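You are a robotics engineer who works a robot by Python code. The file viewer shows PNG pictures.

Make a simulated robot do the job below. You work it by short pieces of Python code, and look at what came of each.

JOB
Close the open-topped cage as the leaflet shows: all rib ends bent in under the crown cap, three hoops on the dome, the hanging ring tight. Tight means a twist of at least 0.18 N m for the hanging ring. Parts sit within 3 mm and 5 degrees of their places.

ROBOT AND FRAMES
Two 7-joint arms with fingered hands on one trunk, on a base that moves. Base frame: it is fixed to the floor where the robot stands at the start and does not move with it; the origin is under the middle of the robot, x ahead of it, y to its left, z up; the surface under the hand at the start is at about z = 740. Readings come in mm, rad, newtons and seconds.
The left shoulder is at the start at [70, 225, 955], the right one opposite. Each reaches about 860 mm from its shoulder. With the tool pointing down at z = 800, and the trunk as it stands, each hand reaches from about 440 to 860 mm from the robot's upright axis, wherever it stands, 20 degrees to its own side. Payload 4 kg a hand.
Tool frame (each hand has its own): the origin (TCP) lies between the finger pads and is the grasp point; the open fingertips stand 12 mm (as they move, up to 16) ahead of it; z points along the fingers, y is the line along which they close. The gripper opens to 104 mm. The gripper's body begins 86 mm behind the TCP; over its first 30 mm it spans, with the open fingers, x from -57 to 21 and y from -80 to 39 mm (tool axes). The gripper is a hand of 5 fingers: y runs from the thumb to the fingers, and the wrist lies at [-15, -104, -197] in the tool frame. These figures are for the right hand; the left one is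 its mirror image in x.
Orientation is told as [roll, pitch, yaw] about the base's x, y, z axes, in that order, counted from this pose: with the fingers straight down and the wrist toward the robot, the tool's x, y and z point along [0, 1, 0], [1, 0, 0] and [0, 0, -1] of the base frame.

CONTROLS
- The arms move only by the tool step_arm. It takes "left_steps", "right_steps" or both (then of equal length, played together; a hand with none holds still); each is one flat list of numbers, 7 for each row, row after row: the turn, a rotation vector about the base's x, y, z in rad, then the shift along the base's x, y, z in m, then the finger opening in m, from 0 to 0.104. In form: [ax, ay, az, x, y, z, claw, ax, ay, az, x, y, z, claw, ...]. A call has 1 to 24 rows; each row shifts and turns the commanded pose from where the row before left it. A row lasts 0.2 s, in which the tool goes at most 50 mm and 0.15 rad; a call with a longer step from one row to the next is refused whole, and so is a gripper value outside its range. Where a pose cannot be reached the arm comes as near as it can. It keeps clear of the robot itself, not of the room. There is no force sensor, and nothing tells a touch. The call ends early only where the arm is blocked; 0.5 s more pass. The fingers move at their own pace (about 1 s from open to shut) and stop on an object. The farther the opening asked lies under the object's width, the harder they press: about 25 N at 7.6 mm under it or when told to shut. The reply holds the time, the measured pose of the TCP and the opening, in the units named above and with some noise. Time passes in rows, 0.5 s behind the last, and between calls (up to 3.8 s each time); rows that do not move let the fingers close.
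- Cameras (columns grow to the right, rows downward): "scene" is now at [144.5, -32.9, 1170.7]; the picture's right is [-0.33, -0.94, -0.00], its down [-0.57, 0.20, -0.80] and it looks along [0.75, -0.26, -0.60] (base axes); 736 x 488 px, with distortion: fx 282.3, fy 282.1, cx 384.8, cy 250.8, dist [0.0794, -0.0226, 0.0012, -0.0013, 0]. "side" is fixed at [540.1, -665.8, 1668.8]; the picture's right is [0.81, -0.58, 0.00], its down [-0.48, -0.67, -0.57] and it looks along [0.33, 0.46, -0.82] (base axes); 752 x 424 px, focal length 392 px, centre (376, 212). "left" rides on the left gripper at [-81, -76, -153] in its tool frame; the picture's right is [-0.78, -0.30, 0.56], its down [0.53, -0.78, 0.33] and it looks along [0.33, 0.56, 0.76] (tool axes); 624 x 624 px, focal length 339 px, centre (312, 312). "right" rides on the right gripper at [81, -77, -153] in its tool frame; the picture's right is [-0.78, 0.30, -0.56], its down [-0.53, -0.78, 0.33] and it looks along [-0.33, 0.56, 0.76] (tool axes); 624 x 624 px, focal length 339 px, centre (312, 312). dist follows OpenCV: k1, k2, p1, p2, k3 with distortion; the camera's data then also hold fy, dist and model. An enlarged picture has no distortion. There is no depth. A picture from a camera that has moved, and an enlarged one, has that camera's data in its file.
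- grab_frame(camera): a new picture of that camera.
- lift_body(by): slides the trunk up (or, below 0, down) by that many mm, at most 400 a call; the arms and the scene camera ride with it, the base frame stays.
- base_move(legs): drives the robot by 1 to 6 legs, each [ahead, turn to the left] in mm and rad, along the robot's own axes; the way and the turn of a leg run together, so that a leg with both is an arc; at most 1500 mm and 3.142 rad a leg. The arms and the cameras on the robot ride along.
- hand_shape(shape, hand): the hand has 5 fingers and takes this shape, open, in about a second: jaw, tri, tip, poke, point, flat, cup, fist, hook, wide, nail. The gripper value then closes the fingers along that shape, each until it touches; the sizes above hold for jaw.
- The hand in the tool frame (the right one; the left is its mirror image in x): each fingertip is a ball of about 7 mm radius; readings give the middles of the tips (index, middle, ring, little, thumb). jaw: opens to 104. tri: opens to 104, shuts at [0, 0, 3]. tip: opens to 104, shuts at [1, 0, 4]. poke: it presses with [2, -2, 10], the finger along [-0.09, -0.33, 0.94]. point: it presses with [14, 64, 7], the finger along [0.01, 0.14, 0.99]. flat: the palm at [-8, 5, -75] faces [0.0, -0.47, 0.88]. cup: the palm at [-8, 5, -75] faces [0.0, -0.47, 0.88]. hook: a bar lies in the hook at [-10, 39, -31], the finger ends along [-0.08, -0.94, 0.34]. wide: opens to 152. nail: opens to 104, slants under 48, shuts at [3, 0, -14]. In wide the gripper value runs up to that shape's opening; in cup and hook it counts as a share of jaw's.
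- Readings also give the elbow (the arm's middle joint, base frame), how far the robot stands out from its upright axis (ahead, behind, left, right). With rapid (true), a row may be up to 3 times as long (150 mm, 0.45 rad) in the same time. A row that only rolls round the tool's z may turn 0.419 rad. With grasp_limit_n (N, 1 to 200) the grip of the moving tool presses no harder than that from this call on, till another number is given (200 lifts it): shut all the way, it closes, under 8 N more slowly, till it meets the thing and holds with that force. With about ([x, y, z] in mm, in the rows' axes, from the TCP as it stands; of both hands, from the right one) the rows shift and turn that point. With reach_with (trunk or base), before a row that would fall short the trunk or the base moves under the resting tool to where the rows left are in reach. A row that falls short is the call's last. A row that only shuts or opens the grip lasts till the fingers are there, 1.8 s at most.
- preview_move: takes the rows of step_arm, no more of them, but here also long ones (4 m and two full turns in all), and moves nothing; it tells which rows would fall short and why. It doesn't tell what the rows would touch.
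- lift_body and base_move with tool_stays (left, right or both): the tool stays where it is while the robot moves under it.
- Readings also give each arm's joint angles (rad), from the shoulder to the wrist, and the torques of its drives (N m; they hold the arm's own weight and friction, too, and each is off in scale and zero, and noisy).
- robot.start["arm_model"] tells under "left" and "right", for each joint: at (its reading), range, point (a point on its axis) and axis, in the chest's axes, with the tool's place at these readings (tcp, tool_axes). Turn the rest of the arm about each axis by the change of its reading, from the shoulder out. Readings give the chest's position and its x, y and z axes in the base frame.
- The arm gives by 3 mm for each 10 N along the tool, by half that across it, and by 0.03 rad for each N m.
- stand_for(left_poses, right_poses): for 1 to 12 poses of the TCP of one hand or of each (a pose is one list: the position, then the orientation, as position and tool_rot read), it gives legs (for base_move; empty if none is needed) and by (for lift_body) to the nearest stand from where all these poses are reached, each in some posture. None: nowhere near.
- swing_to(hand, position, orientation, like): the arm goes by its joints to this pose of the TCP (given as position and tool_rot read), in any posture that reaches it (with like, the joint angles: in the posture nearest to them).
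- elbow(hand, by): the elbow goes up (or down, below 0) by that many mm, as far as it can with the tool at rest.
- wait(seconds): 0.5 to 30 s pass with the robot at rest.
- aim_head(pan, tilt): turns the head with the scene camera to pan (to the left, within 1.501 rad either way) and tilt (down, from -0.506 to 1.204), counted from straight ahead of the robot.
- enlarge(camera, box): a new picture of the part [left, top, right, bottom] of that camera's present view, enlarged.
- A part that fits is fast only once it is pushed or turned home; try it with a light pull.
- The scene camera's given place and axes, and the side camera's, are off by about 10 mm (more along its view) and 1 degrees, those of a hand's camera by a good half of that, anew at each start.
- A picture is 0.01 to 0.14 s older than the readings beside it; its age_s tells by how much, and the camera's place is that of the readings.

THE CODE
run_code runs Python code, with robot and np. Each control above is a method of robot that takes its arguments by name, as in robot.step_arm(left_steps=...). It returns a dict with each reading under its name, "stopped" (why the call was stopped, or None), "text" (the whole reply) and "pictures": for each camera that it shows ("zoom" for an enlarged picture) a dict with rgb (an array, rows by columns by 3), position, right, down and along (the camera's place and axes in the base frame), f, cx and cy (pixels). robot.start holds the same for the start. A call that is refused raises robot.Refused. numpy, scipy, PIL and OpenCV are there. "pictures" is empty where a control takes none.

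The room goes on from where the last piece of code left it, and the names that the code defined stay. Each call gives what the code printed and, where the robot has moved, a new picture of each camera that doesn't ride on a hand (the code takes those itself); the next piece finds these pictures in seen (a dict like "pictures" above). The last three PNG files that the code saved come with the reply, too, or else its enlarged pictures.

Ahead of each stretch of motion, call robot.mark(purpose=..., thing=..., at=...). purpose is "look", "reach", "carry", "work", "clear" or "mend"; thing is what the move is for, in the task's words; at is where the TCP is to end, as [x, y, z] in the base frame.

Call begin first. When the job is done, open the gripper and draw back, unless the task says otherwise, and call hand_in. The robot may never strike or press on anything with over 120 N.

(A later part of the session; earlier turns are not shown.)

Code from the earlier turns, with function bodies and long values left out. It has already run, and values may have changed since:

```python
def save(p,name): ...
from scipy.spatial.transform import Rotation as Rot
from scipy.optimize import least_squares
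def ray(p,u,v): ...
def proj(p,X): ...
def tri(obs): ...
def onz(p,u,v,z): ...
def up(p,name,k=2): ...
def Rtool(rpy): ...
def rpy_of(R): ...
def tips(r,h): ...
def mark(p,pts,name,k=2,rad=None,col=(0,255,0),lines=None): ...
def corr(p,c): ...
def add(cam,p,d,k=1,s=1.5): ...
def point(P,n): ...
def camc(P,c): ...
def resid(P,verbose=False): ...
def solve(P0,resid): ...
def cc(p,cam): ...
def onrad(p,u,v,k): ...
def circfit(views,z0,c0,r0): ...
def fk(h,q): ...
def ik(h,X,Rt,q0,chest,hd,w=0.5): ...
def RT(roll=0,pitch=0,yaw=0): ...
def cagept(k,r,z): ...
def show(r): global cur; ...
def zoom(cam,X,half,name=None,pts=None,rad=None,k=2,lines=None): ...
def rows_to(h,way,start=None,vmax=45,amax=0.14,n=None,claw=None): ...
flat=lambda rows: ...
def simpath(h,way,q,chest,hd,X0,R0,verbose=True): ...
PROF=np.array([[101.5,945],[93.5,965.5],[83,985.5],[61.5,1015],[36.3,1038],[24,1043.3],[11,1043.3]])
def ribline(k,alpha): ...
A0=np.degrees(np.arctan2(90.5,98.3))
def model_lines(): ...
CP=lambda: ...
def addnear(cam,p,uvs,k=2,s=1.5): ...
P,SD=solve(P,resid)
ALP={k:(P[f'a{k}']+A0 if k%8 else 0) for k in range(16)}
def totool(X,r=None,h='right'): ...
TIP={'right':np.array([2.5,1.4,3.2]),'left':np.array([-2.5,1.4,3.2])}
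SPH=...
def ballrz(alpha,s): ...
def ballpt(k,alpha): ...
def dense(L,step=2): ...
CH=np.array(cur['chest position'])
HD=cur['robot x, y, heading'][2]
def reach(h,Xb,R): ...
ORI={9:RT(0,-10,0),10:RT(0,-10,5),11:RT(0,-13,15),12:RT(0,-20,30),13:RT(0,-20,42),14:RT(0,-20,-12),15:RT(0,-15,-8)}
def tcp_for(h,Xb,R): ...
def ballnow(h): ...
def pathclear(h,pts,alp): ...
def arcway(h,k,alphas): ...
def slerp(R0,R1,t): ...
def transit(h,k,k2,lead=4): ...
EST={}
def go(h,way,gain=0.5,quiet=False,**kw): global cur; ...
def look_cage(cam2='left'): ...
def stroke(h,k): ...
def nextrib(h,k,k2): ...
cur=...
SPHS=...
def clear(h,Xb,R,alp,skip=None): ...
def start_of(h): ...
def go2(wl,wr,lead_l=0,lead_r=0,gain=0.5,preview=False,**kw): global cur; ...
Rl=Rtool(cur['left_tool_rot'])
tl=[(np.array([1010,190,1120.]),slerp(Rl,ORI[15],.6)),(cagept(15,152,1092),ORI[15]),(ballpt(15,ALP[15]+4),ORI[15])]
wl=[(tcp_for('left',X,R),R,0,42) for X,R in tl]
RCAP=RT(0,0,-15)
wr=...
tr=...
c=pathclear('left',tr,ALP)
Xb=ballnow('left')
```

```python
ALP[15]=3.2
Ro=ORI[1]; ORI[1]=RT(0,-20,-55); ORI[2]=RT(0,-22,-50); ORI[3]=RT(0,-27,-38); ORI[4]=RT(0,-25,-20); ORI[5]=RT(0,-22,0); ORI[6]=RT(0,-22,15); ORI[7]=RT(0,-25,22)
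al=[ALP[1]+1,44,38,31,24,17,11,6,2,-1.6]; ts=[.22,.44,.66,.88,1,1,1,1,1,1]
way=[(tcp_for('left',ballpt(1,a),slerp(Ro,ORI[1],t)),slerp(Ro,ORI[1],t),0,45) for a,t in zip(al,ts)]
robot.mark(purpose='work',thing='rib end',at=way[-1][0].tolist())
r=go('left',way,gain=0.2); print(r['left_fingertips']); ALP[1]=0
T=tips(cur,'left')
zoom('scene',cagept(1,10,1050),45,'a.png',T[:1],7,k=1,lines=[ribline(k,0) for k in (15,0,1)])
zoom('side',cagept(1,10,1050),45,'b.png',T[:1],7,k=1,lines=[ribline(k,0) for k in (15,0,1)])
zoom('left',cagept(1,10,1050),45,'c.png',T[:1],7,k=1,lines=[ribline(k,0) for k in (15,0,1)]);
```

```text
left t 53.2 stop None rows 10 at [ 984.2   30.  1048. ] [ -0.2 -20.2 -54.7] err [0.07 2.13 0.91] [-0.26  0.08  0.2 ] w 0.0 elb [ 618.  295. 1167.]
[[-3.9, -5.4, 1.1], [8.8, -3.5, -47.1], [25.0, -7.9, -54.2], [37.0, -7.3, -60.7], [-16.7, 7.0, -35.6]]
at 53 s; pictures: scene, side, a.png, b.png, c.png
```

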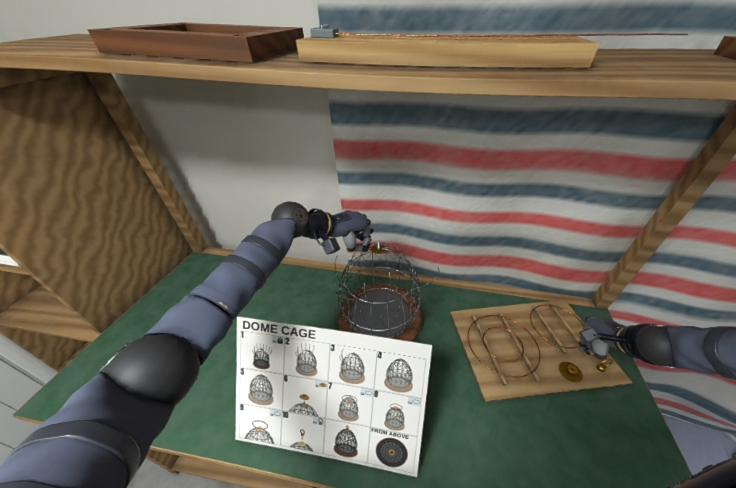

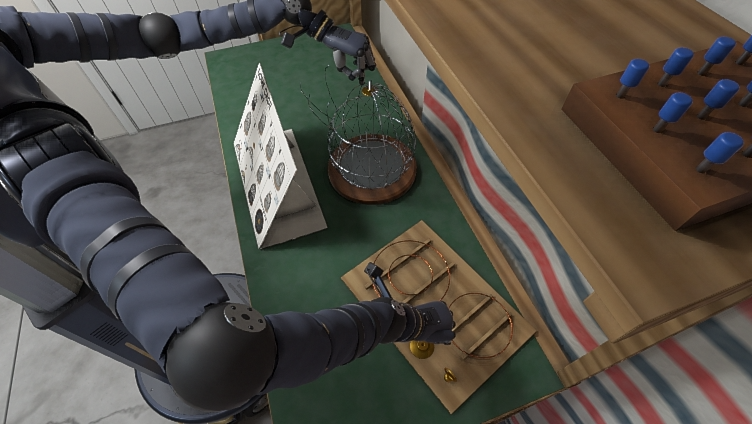

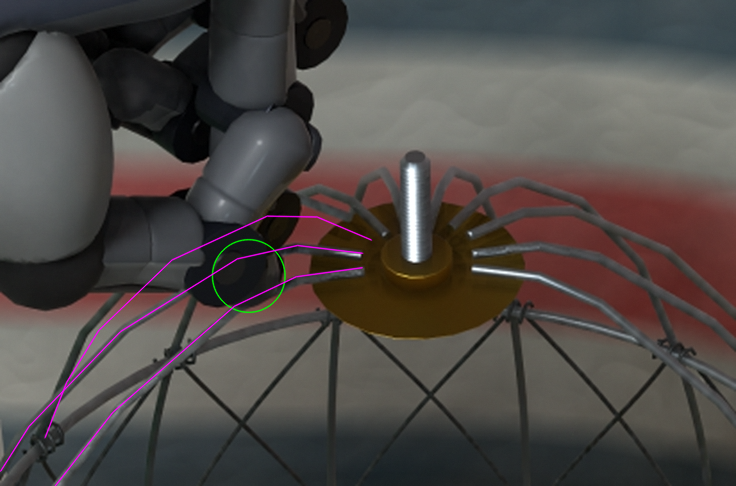

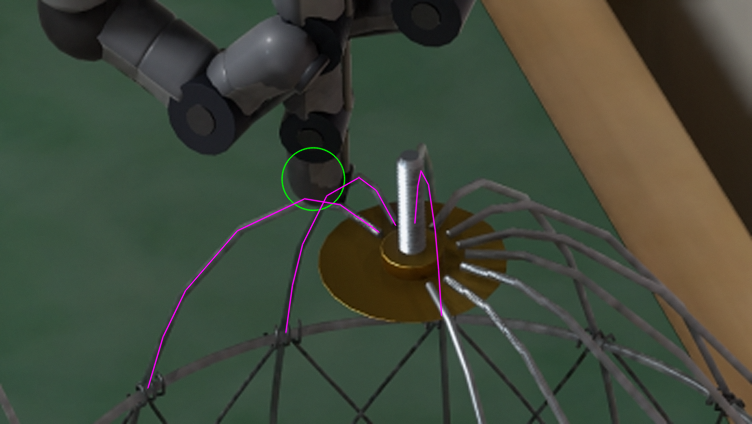

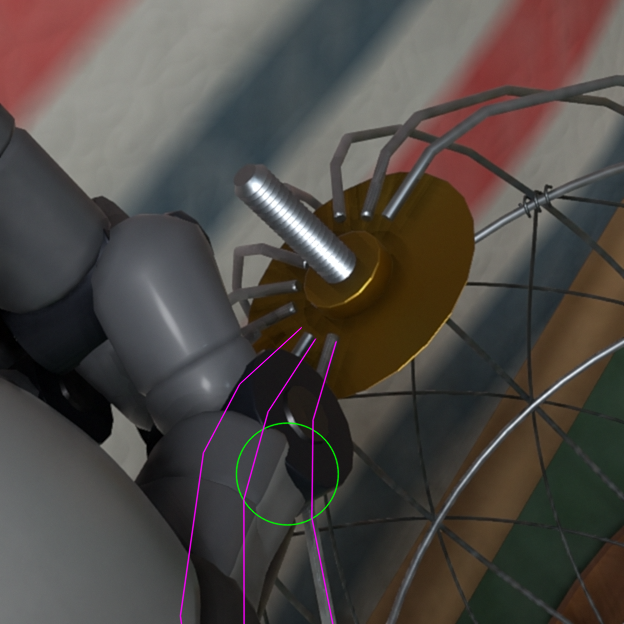

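```python
R=ORI[1]
pts=[(cagept(0.7,38,1058),R),(cagept(15,40,1062),R)]
alp=dict(ALP); print(pathclear('left',pts,alp))
robot.mark(purpose='mend',thing='rib end that stopped short',at=tcp_for('left',ballpt(15,0),R).tolist())
r=go('left',[(tcp_for('left',X,R_),R_,0,25) for X,R_ in pts],gain=0.5); print(r['left_fingertips'][0])
T=tips(cur,'left')
zoom('side',cagept(15,20,1050),40,'b.png',[ballnow('left')],7,k=1,lines=[ribline(15,3.2)]);
```

```text
(8.4, 15, 0)
left t 54.3 stop None rows 3 at [1012.3   25.2 1062.9] [ -0.3 -20.1 -54.8] err [-0.69 -0.05 -1.37] [-0.23  0.23  0.05] w 0.0 elb [ 633.  265. 1214.]
[-3.9, -8.9, 1.1]
at 54 s; pictures: scene, side, b.png
```

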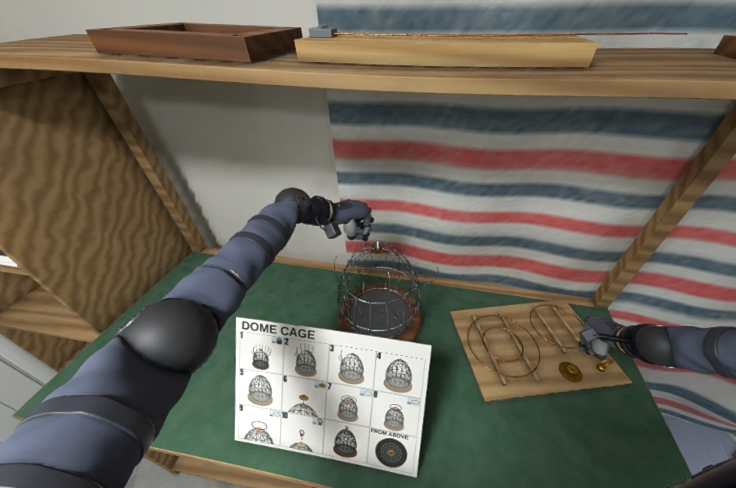

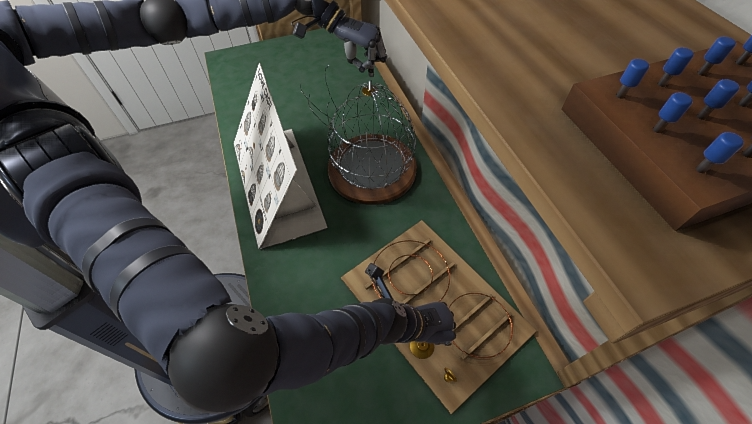

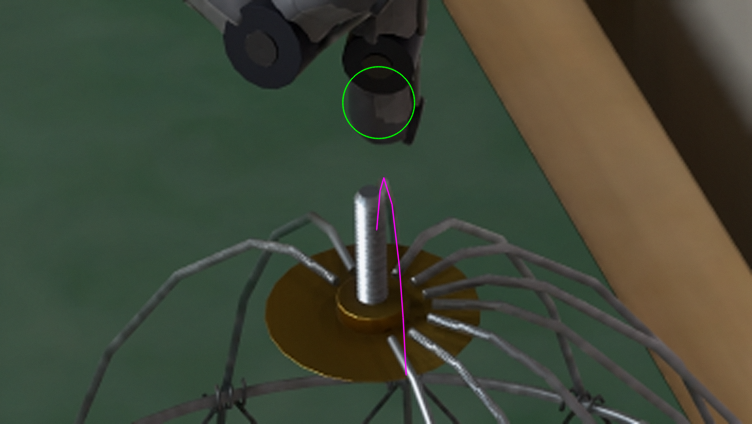

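```python
r=go('left',[(tcp_for('left',cagept(15,35,1053),R),R,0,25),(tcp_for('left',cagept(15,31,1046.5),R),R,0,4)],gain=0.2); print(r['left_fingertips'][0])
ALP[15]=0
tr=[(cagept(15.4,42,1064),R),(cagept(17,92,1082),R),(cagept(17.65,135,1077),ORI[2]),(ballpt(2,ALP[2]+4),ORI[2])]
c=pathclear('left',tr,ALP); print(c)
if c[0]>2:
    robot.mark(purpose='reach',thing='rib end',at=tcp_for('left',*tr[-1]).tolist())
    go('left',[(tcp_for('left',X,R_),R_,0,42) for X,R_ in tr],gain=0.4)
Xb=ballnow('left'); print(cur['left_fingertips'][0])
zoom('scene',cagept(2,50,1050),80,'a.png',[Xb],7,k=2,lines=[ribline(k,ALP[k]) for k in (15,2)])
zoom('side',cagept(2,60,1050),80,'b.png',[Xb],7,k=1,lines=[ribline(2,ALP[2])]);
```

```text
left t 55.4 stop None rows 3 at [1007.2   18.1 1049.4] [  0.3 -19.7 -54.9] err [-0.3  -0.02  0.63] [ 0.39 -0.05  0.21] w 0.0 elb [ 635.  271. 1209.]
[-3.9, -8.9, 1.1]
(7.1, 2, 0)
left t 57.2 stop None rows 6 at [ 919.2  115.7 1066.4] [  0.2 -22.2 -50.1] err [-0.    0.34  0.04] [ 0.   -0.27  0.01] w 0.0 elb [ 573.  442. 1188.]
[-3.2, -12.2, -2.3]
at 57 s; pictures: scene, side, a.png, b.png
```

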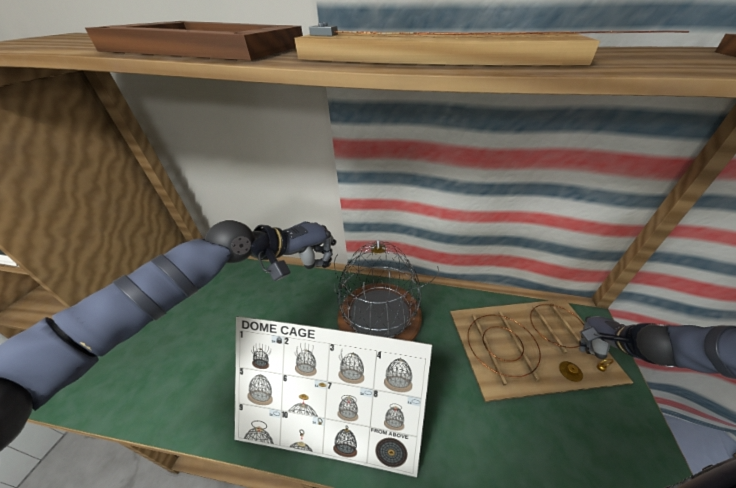

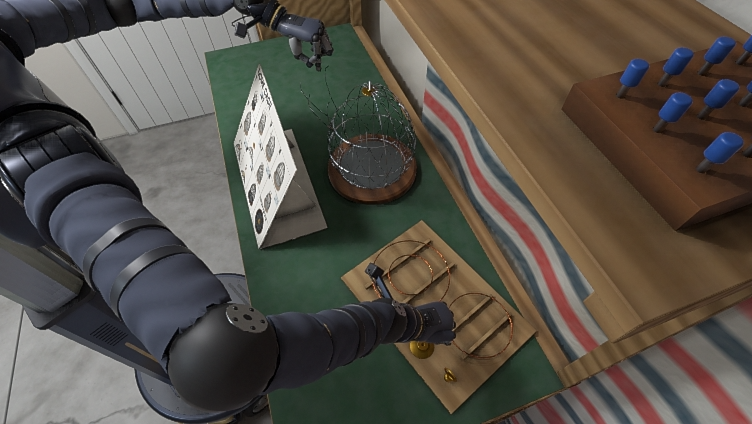

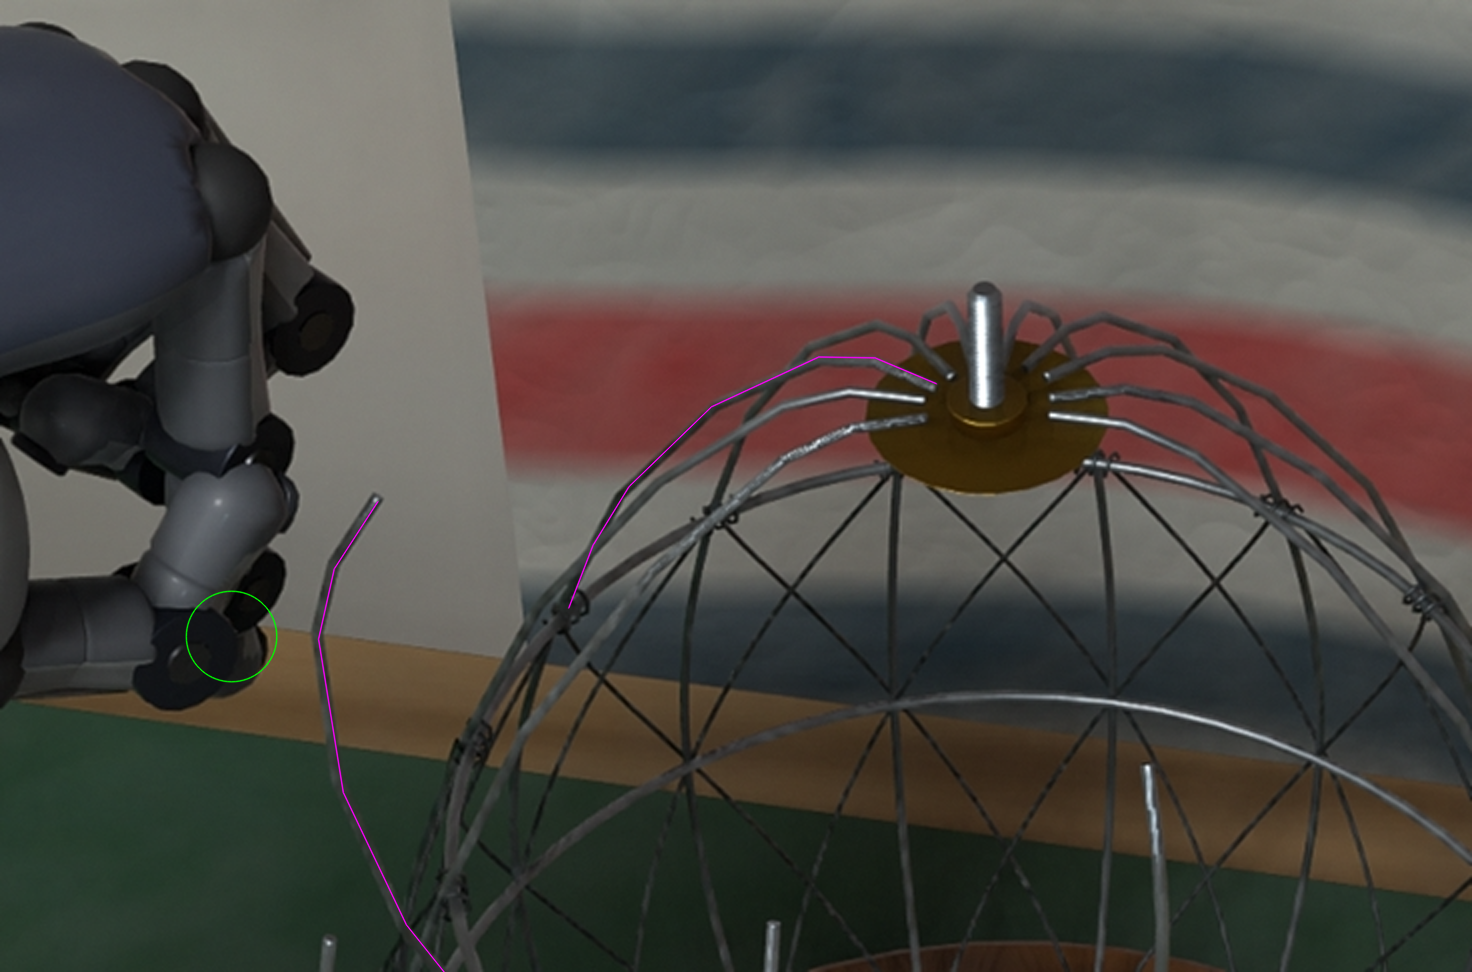

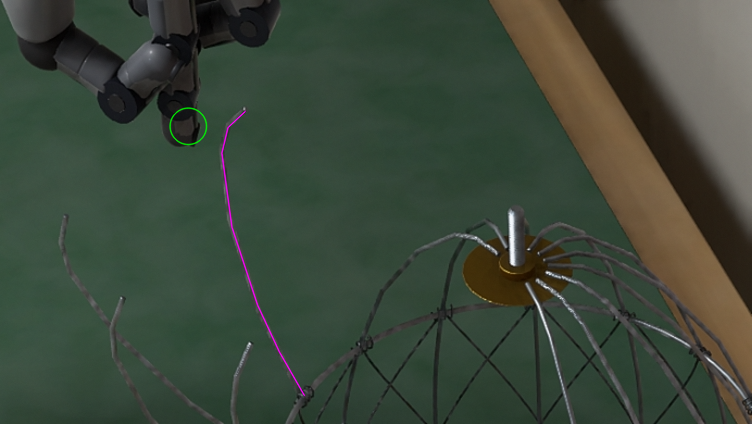

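```python
T=tips(cur,'left')
z1=zoom('scene',T[0],25,'a.png',T[:1],7,k=1)
z3=zoom('side',T[0],25,'b.png',T[:1],7,k=1)
print(proj(cc(z1,'scene'),T[0]),proj(cc(z3,'side'),T[0]))
```

```text
[[366.46 242.87]] [[372.59 207.51]]
at 57 s; pictures: a.png, b.png
```

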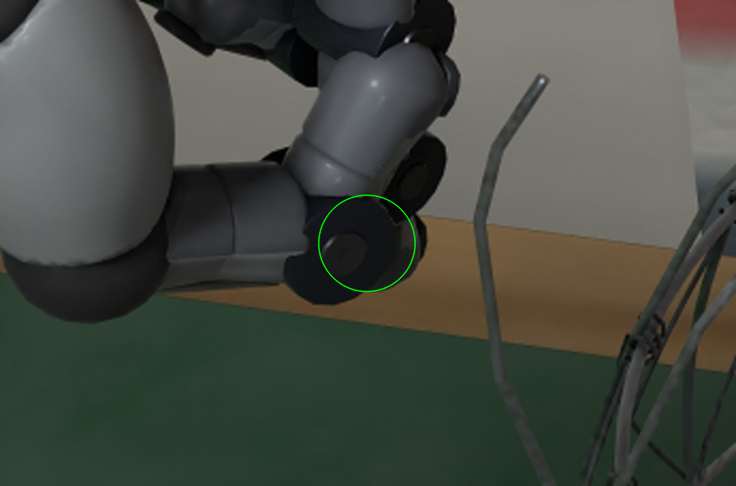

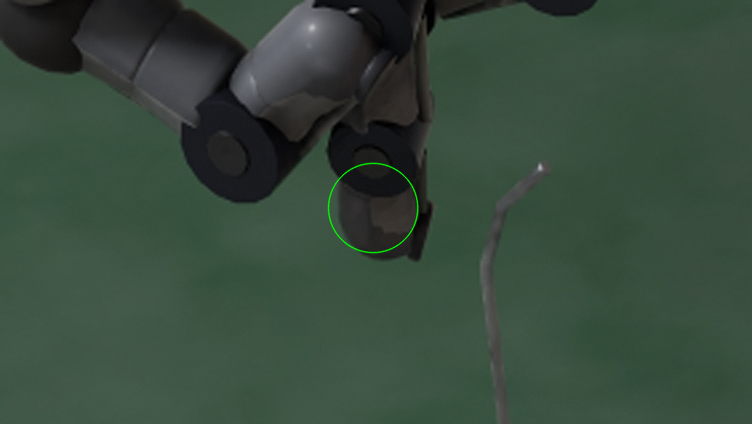

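```python
def settip(h): 
    TIP[h]=np.array(cur[h+'_fingertips'][0])+[0.7,0.6,0]; SPHS[h][0,:3]=TIP[h]
def stroke(h,k):
    settip(h)
    a0=ALP[k]; n=int(np.ceil((a0-4-6)/8)); al=[a0]+list(np.linspace(a0-4,6,n+1))+[2,-1.8]
    robot.mark(purpose='work',thing='rib end',at=tcp_for(h,ballpt(k,0),ORI[k]).tolist())
    r=go(h,arcway(h,k,al),gain=0.2); ALP[k]=0
    B_=tips(r,h)[0]-cagept(0,0,0); th=np.radians(P['phi']+22.5*k)
    print('   tip',r[h+'_fingertips'][0],'r,lat,z',np.array([B_[0]*np.cos(th)+B_[1]*np.sin(th),-B_[0]*np.sin(th)+B_[1]*np.cos(th),B_[2]])); return r
stroke('left',2); nextrib('left',2,3); stroke('left',3); nextrib('left',3,4)
Xb=tips(cur,'left')[0]; print(cur['left_fingertips'][0])
zoom('scene',cagept(0,0,1045),45,'a.png',None,7,k=1,lines=[ribline(k,ALP[k]) for k in (2,3)])
zoom('side',cagept(4,70,1050),80,'b.png',[Xb],7,k=2,lines=[ribline(k,ALP[k]) for k in (2,3,4)]);
```

```text
left t 59.5 stop None rows 9 at [ 973.9   22.7 1051. ] [  0.5 -22.6 -50.2] err [-0.77  1.71  4.19] [-0.17 -0.69 -0.02] w 0.0 elb [ 619.  337. 1188.]
   tip [-0.5, 7.3, 5.1] r,lat,z [  16.49   -5.72 1049.09]
   clear (1.7, 3, 1)
left t 61.4 stop None rows 7 at [ 845.4  109.3 1040.4] [ -0.1 -27.  -37.8] err [ 0.42  1.95 -2.18] [-0.07 -0.    0.22] w 0.0 elb [ 517.  475. 1138.]
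left t 64.3 stop None rows 12 at [ 954.8   23.2 1047.1] [ -0.1 -26.8 -38. ] err [ 0.16  1.1  -0.47] [ 0.11  0.22 -0.01] w 0.0 elb [ 599.  367. 1164.]
   tip [-2.1, -0.5, 3.1] r,lat,z [  35.94   -0.58 1044.11]
   clear (7.3, 4, 0)
left t 66.0 stop None rows 6 at [ 816.3   44.5 1053.8] [  0.  -24.9 -20.3] err [ 0.17 -0.79  0.22] [ 0.05  0.13 -0.34] w 0.0 elb [ 546.  395. 1096.]
[-2.1, -0.5, 3.1]
at 66 s; pictures: scene, side, a.png, b.png
```

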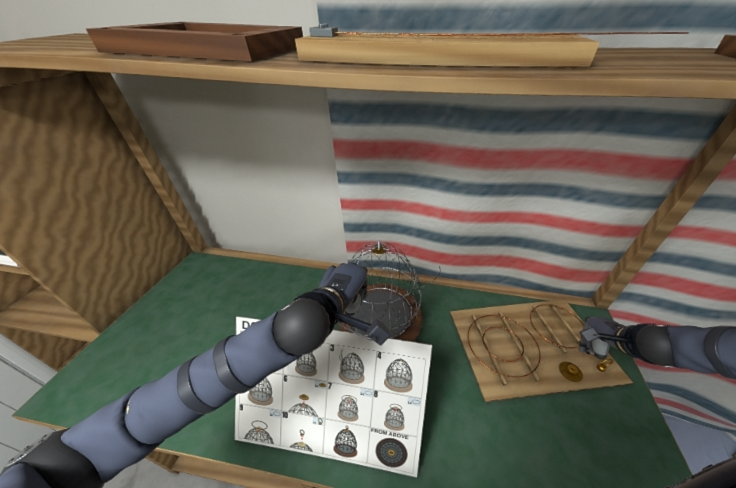

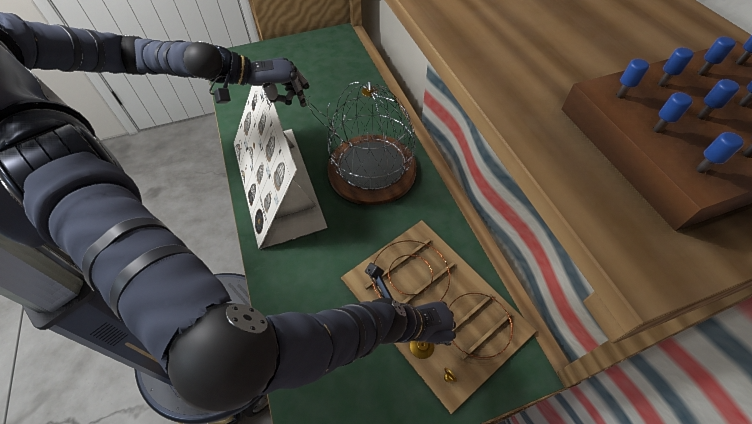

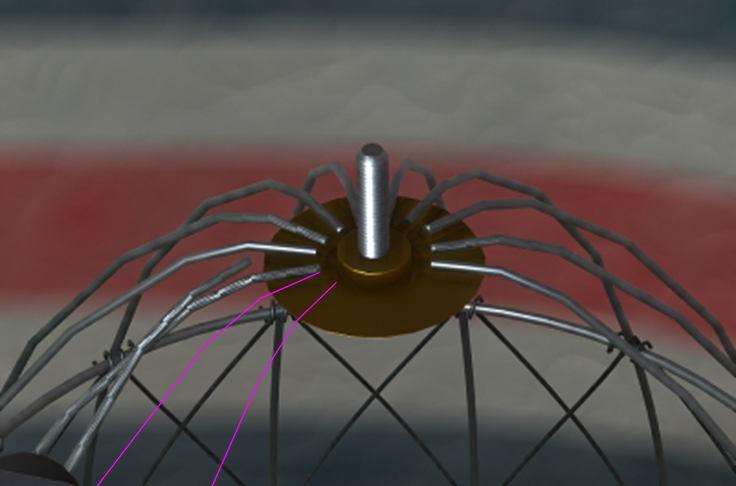

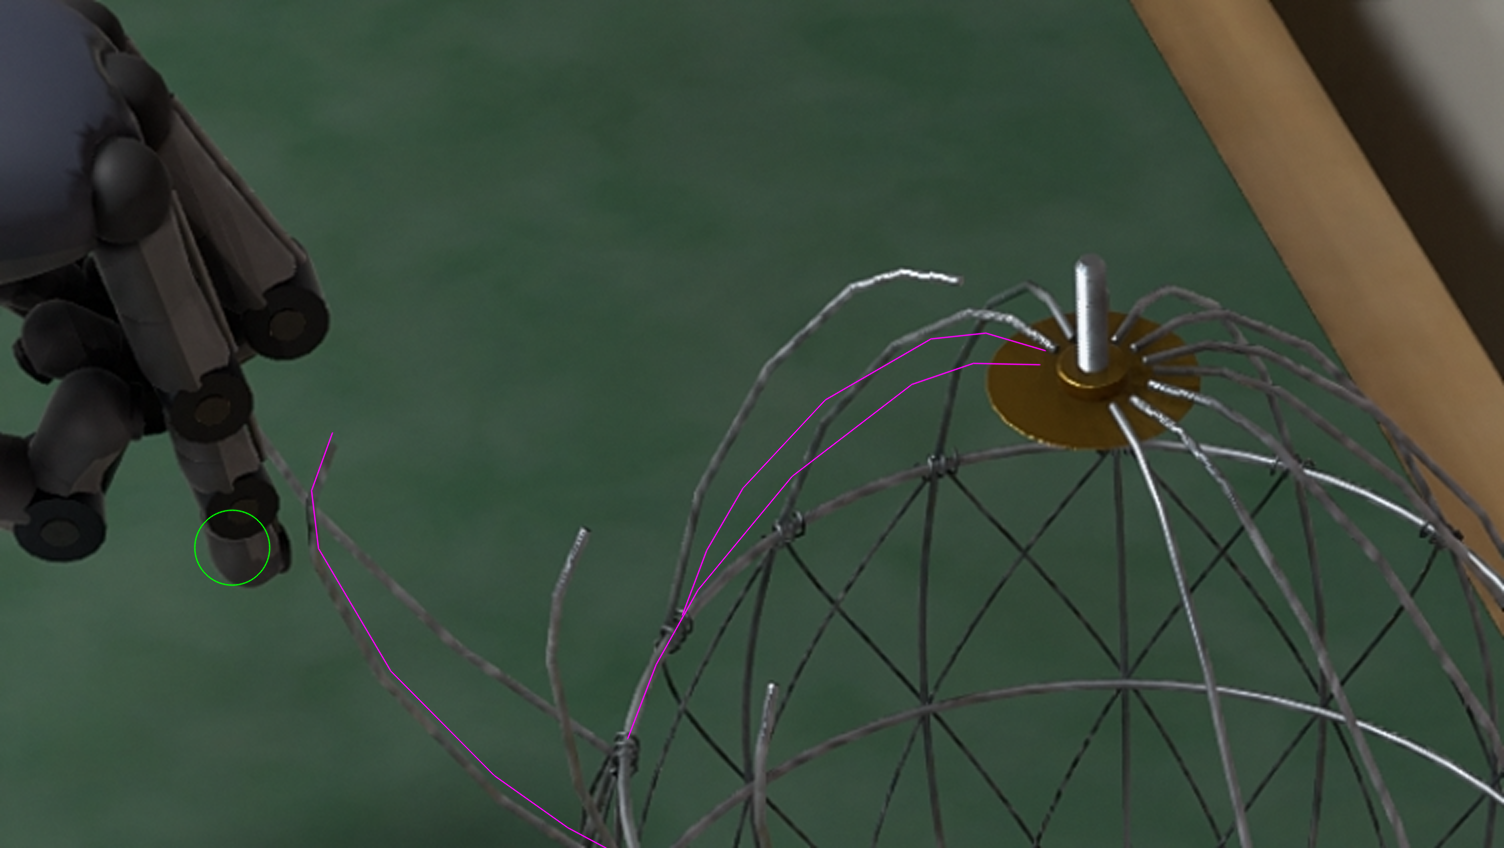

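```python
print(cur['left_fingertips'],cur['left_grip_width'])
d4=zoom('side',cagept(4,30,1000),135,'a.png',np.array([point(P,f'h{k}') for k in range(16)]+[point(P,'stud')]))
s4=zoom('scene',cagept(4,0,1000),135,'b.png',np.array([point(P,f'h{k}') for k in range(16)]+[point(P,'stud')]))
l4=robot.grab_frame(camera='left')['pictures']['left']; mark(cc(l4,'left'),np.array([point(P,f'h{k}') for k in range(16)]+[point(P,'stud')]),'c.png')
```

```text
[[-2.1, -0.5, 3.1], [8.8, -3.5, -47.1], [25.0, -7.9, -54.2], [37.0, -7.3, -60.7], [-5.1, -2.9, -41.5]] 0.0
at 66 s; pictures: a.png, b.png, c.png
```

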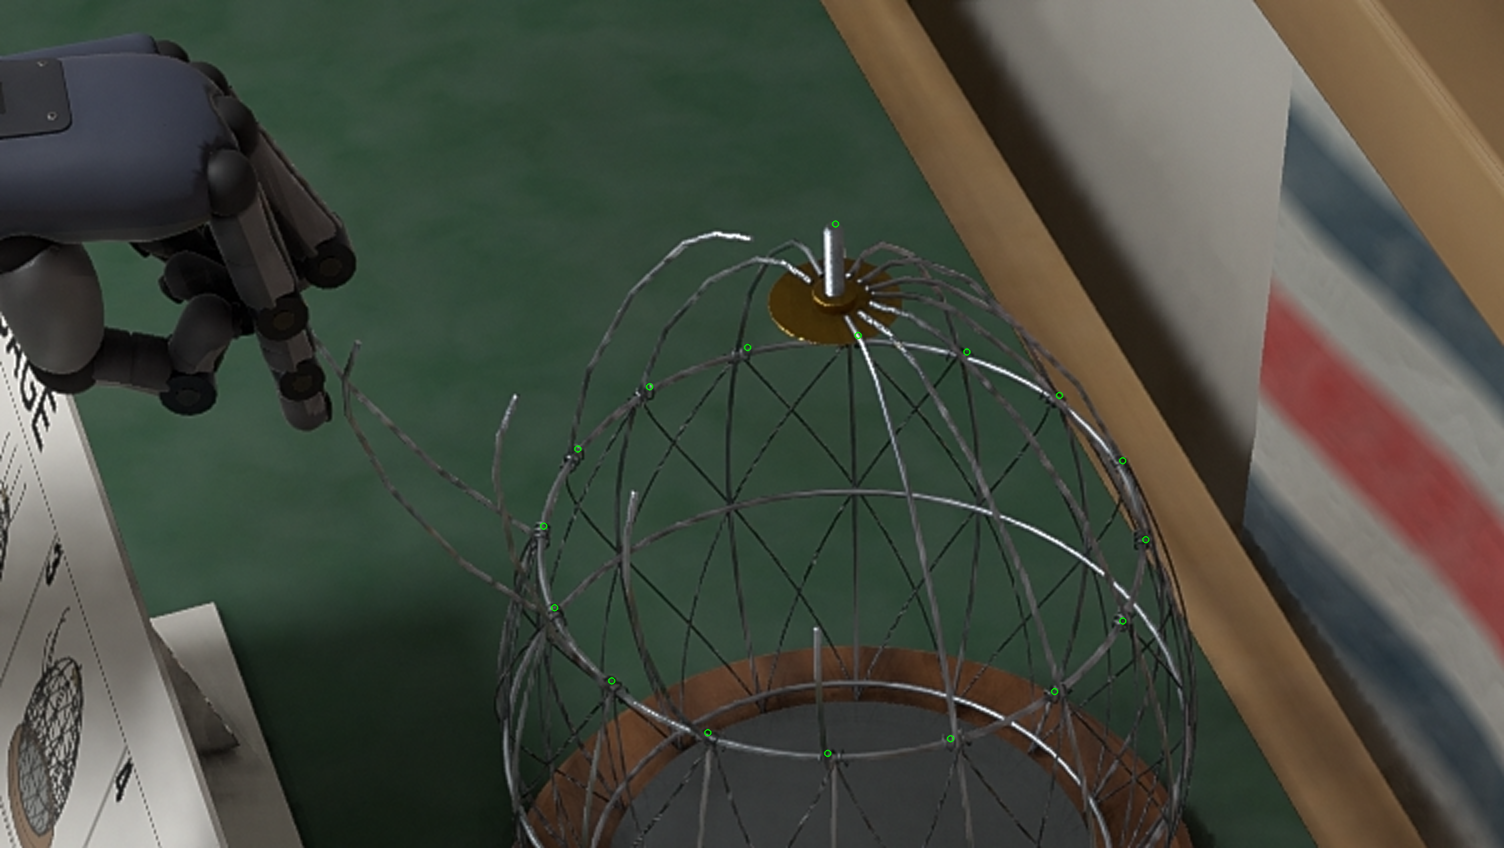

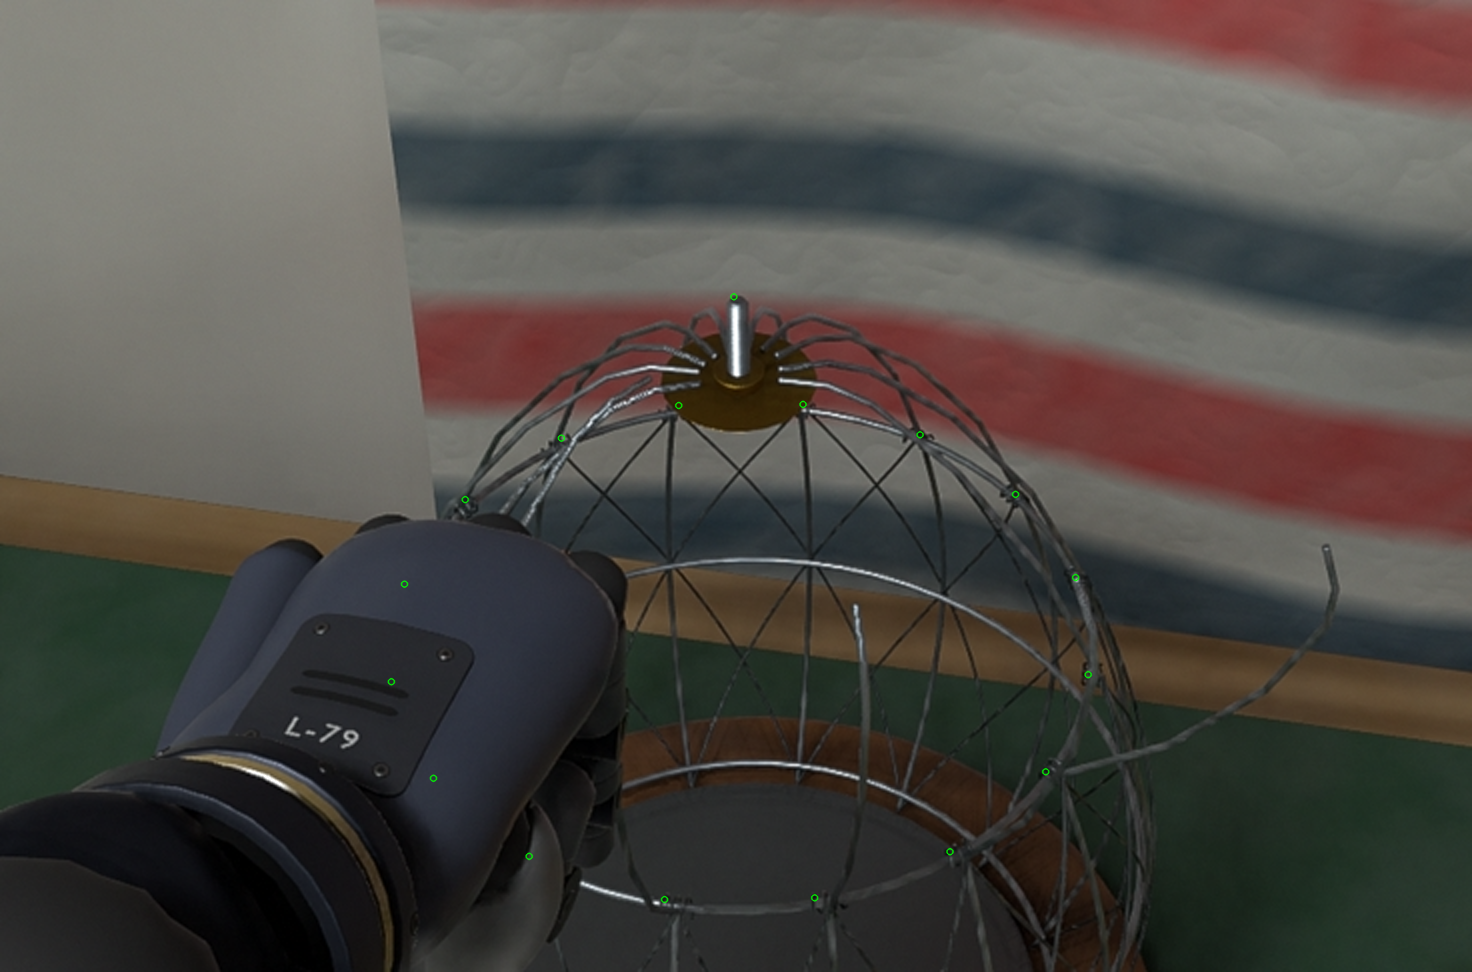

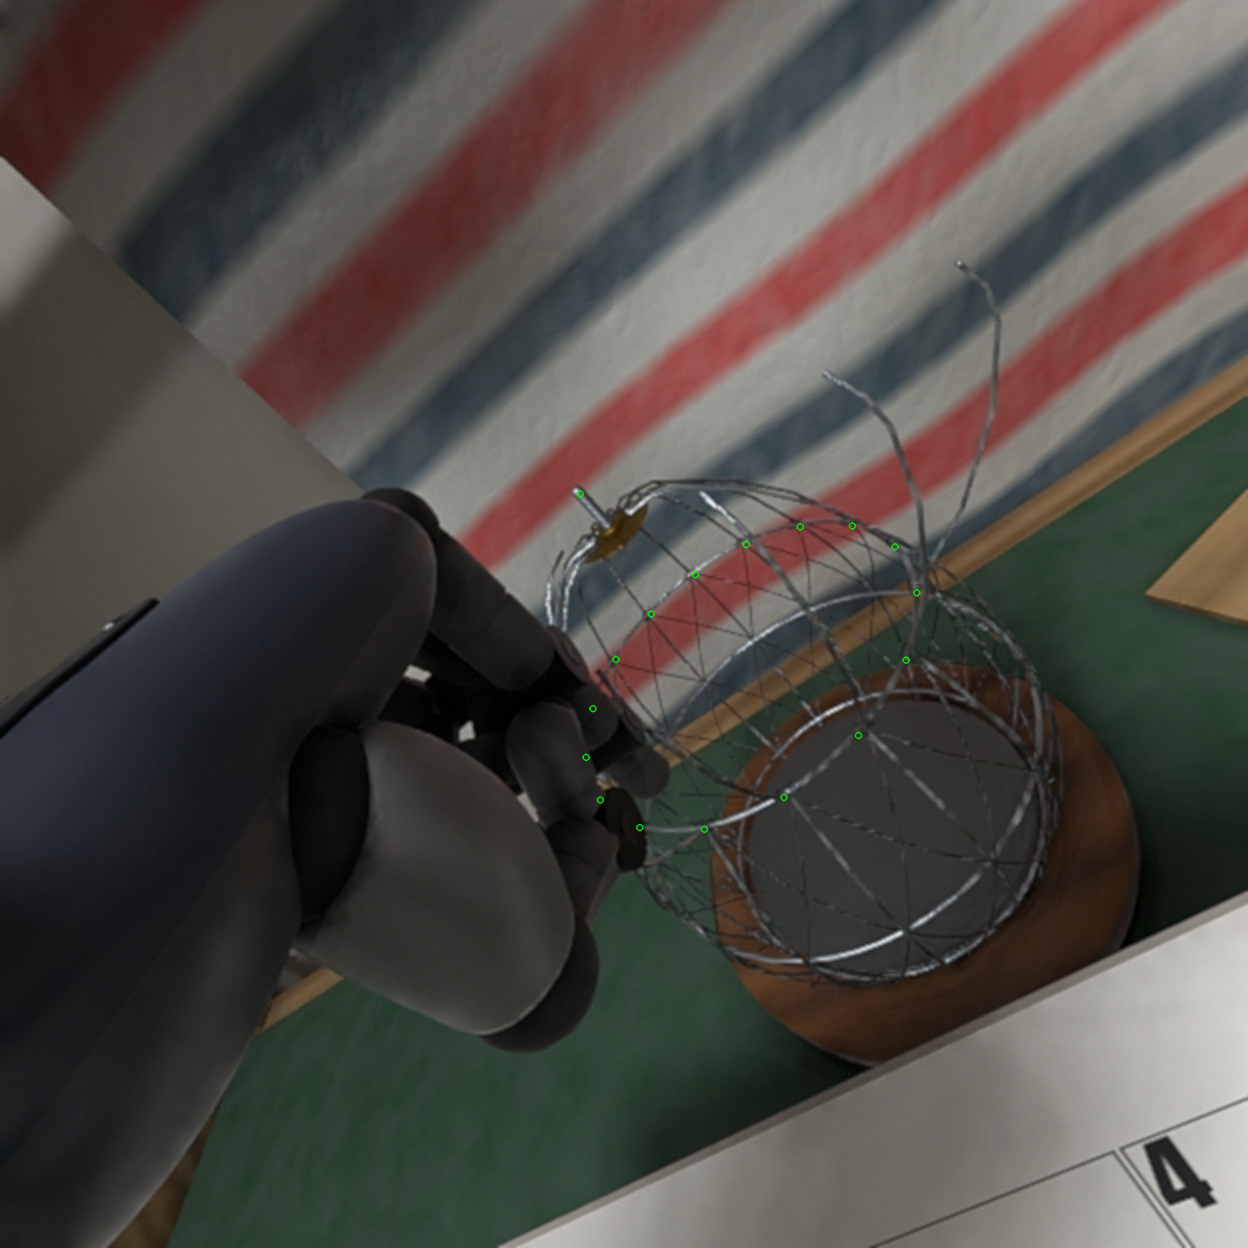

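```python
def refit(obs,free):
    def f(x):
        Q=dict(P); Q.update(zip(free,x)); out=[]
        for q,d in obs:
            for n,(u,v) in d.items(): out+=list(proj(q,point(Q,n))[0]-[u/2,v/2])
        return out
    s=least_squares(f,[P[k] for k in free],loss='soft_l1'); P.update(zip(free,s.x)); print(dict(zip(free,s.x.round(2).tolist())),np.std(s.fun))
P_start=dict(P)
refit([(cc(d4,'side'),{'h0':(741,354),'h1':(645,392),'h2':(573,457),'h3':(541,535),'h5':(615,686),'h6':(711,739),'h7':(833,758),'h8':(956,741),'h9':(1058,693),'h10':(1122,621),'h11':(1142,540),'stud':(834,230),'t2':(749,238),'t4':(358,342),'t5':(515,397),'t6':(633,493),'t7':(816,629)}),
 (cc(s4,'scene'),{'h14':(559,444),'h15':(462,509),'h11':(918,438),'h10':(1014,494),'h8':(1092,675),'h7':(1055,769),'h6':(960,853),'h5':(824,901),'h4':(674,903),'stud':(738,300),'t7':(1327,547),'t5':(856,607),'t2':(649,380)}),
 (cc(l4,'left'),{'t7':(960,264),'t6':(826,374),'t5':(703,494),'stud':(578,490)})],['cx','cy','phi','a2','a4','a5','a6','a7'])
for k in (2,4,5,6,7): ALP[k]=P[f'a{k}']+A0
q=cc(d4,'side')
def alpha_from(q,k,uvs):
    out=[]
    for u,v in uvs:
        rz=onrad(q,u/2,v/2,k)-[P['rh'],P['zh']]; L=np.linalg.norm(rz)
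        D=dense(PROF-PROF[0],.3); i=np.abs(np.linalg.norm(D,axis=1)-L).argmin()
        out.append(np.degrees(np.arctan2(rz[0],rz[1])-np.arctan2(D[i,0],D[i,1])))
    return np.array(out)
a3=alpha_from(q,3,[(440,470),(345,375),(318,345)]); print(a3); ALP[3]=a3.mean(); print(ALP)
mark(q,None,'a.png',lines=[ribline(k,ALP[k]) for k in range(1,8)])
```

```text
{'cx': 980.73, 'cy': -2.64, 'phi': 76.18, 'a2': -33.0, 'a4': 20.66, 'a5': 9.91, 'a6': 14.48, 'a7': 28.67} 1.3265911844329052
[72.   71.12 71.98]
{0: 0, 1: 0, 2: np.float64(9.629850815887679), 3: np.float64(71.70018671504464), 4: np.float64(63.290096090850895), 5: np.float64(52.54026779247536), 6: np.float64(57.11191254971139), 7: np.float64(71.30431283684348), 8: 0, 9: 0, 10: 0, 11: 0, 12: 0, 13: 0, 14: 0, 15: 0}
at 66 s; pictures: a.png
```

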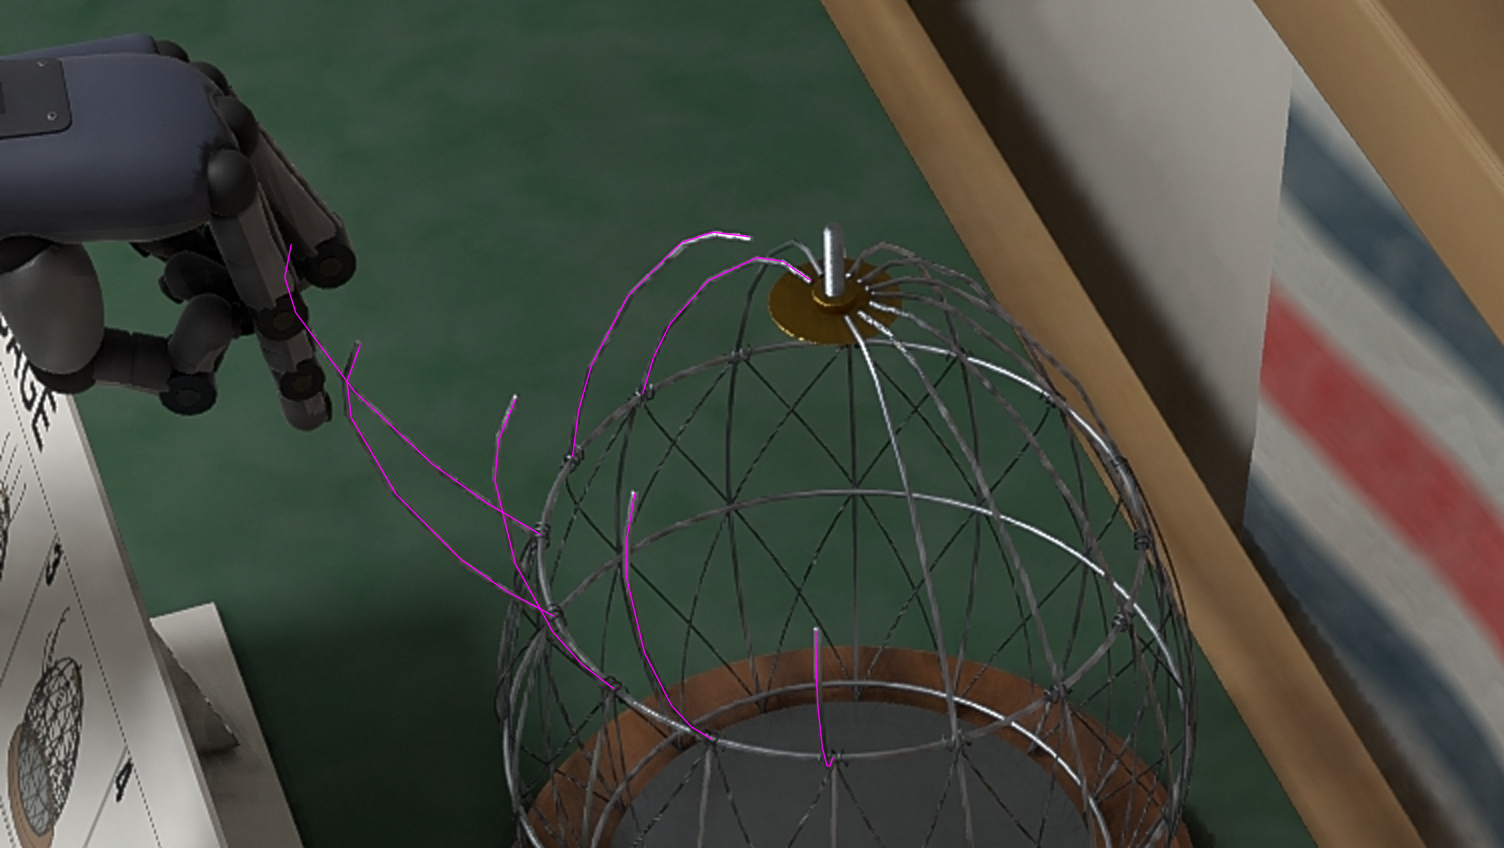

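```python
S=SPH.copy(); S[:,0]*=-1; SPHS['left']=S
def settip(h): 
    TIP[h]=np.array(cur[h+'_fingertips'][0])+[0.3,0.8,0]; SPHS[h][0,:3]=TIP[h]
settip('left')
ORI[3]=RT(0,-27,-33); ORI[2]=RT(0,-22,-40)
tr=[(cagept(3.5,190,1047),slerp(ORI[4],ORI[3],.6)),(ballpt(3,ALP[3]+4),ORI[3])]
c=pathclear('left',[(ballnow('left'),ORI[4])]+tr,ALP); print(c)
robot.mark(purpose='mend',thing='missed rib end',at=tcp_for('left',*tr[-1]).tolist())
if c[0]>2: go('left',[(tcp_for('left',X,R_),R_,0,30) for X,R_ in tr],gain=0.4)
def latcheck(h,k):
    Xb=tips(cur,h)[0]; B_=Xb-cagept(0,0,0); th=np.radians(P['phi']+22.5*k)
    print('   tip',cur[h+'_fingertips'][0],'r,lat,z',np.array([B_[0]*np.cos(th)+B_[1]*np.sin(th),-B_[0]*np.sin(th)+B_[1]*np.cos(th),B_[2]])); return Xb
Xb=latcheck('left',3)
zoom('left',Xb,30,'a.png',[Xb],7,k=1,lines=[ribline(3,ALP[3])])
zoom('side',Xb,30,'b.png',[Xb],7,k=1,lines=[ribline(3,ALP[3])]);
```

```text
(6.2, 3, 1)
left t 67.3 stop None rows 4 at [ 829.5  110.5 1041.8] [ -0.2 -27.  -32.9] err [-1.47  0.94 -1.25] [-0.16  0.12  0.01] w 0.0 elb [ 508.  476. 1132.]
   tip [-2.1, -0.5, 3.1] r,lat,z [ 187.77    0.46 1038.82]
at 67 s; pictures: scene, side, a.png, b.png
```

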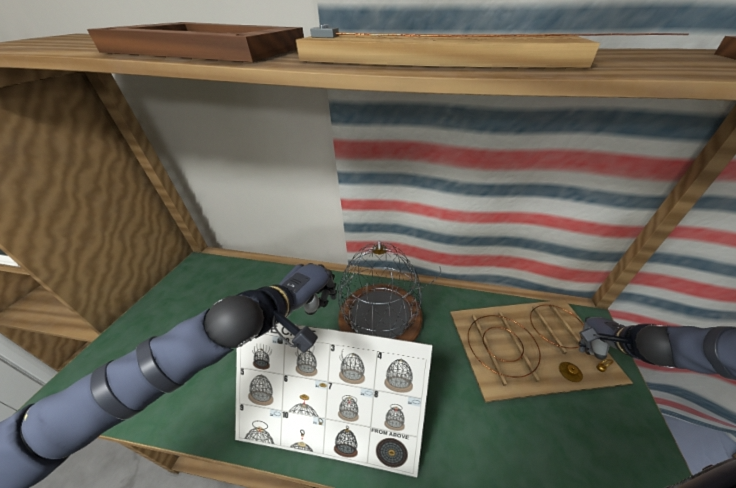

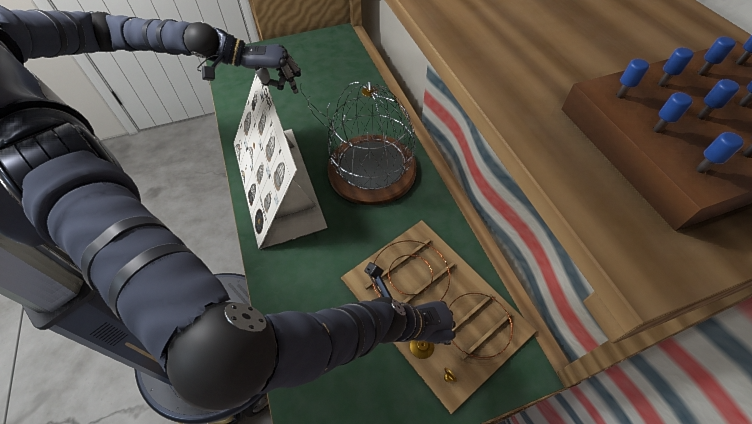

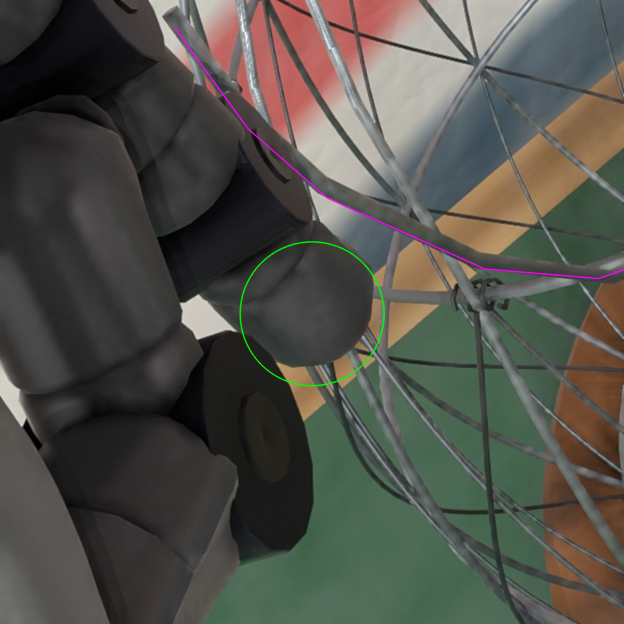

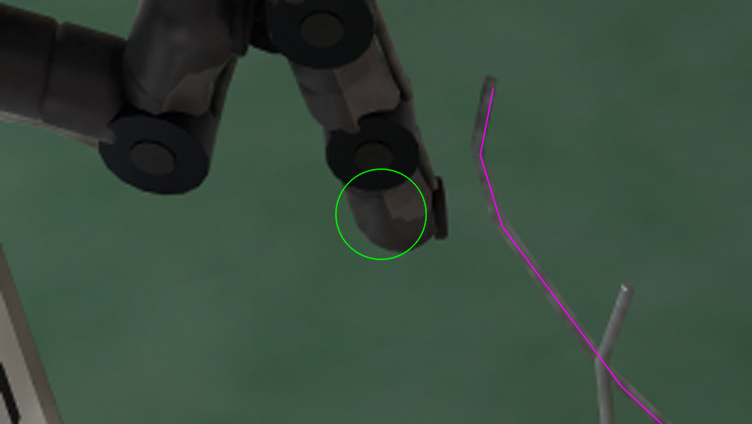

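```python
stroke('left',3)
Xb=tips(cur,'left')[0]
zoom('left',cagept(3,15,1048),40,'a.png',[Xb],7,k=1,lines=[ribline(k,ALP[k]) for k in (2,3,8)])
zoom('side',cagept(3,15,1048),40,'b.png',[Xb],7,k=1,lines=[ribline(k,ALP[k]) for k in (2,3,8)]);
```

```text
left t 70.1 stop None rows 12 at [ 951.9   19.9 1050.1] [ -0.1 -27.2 -32.8] err [-0.79 -0.18  2.88] [-0.17 -0.08  0.12] w 0.0 elb [ 598.  361. 1155.]
   tip [-1.9, 1.9, 3.6] r,lat,z [  33.13    0.62 1047.77]
at 70 s; pictures: scene, side, a.png, b.png
```

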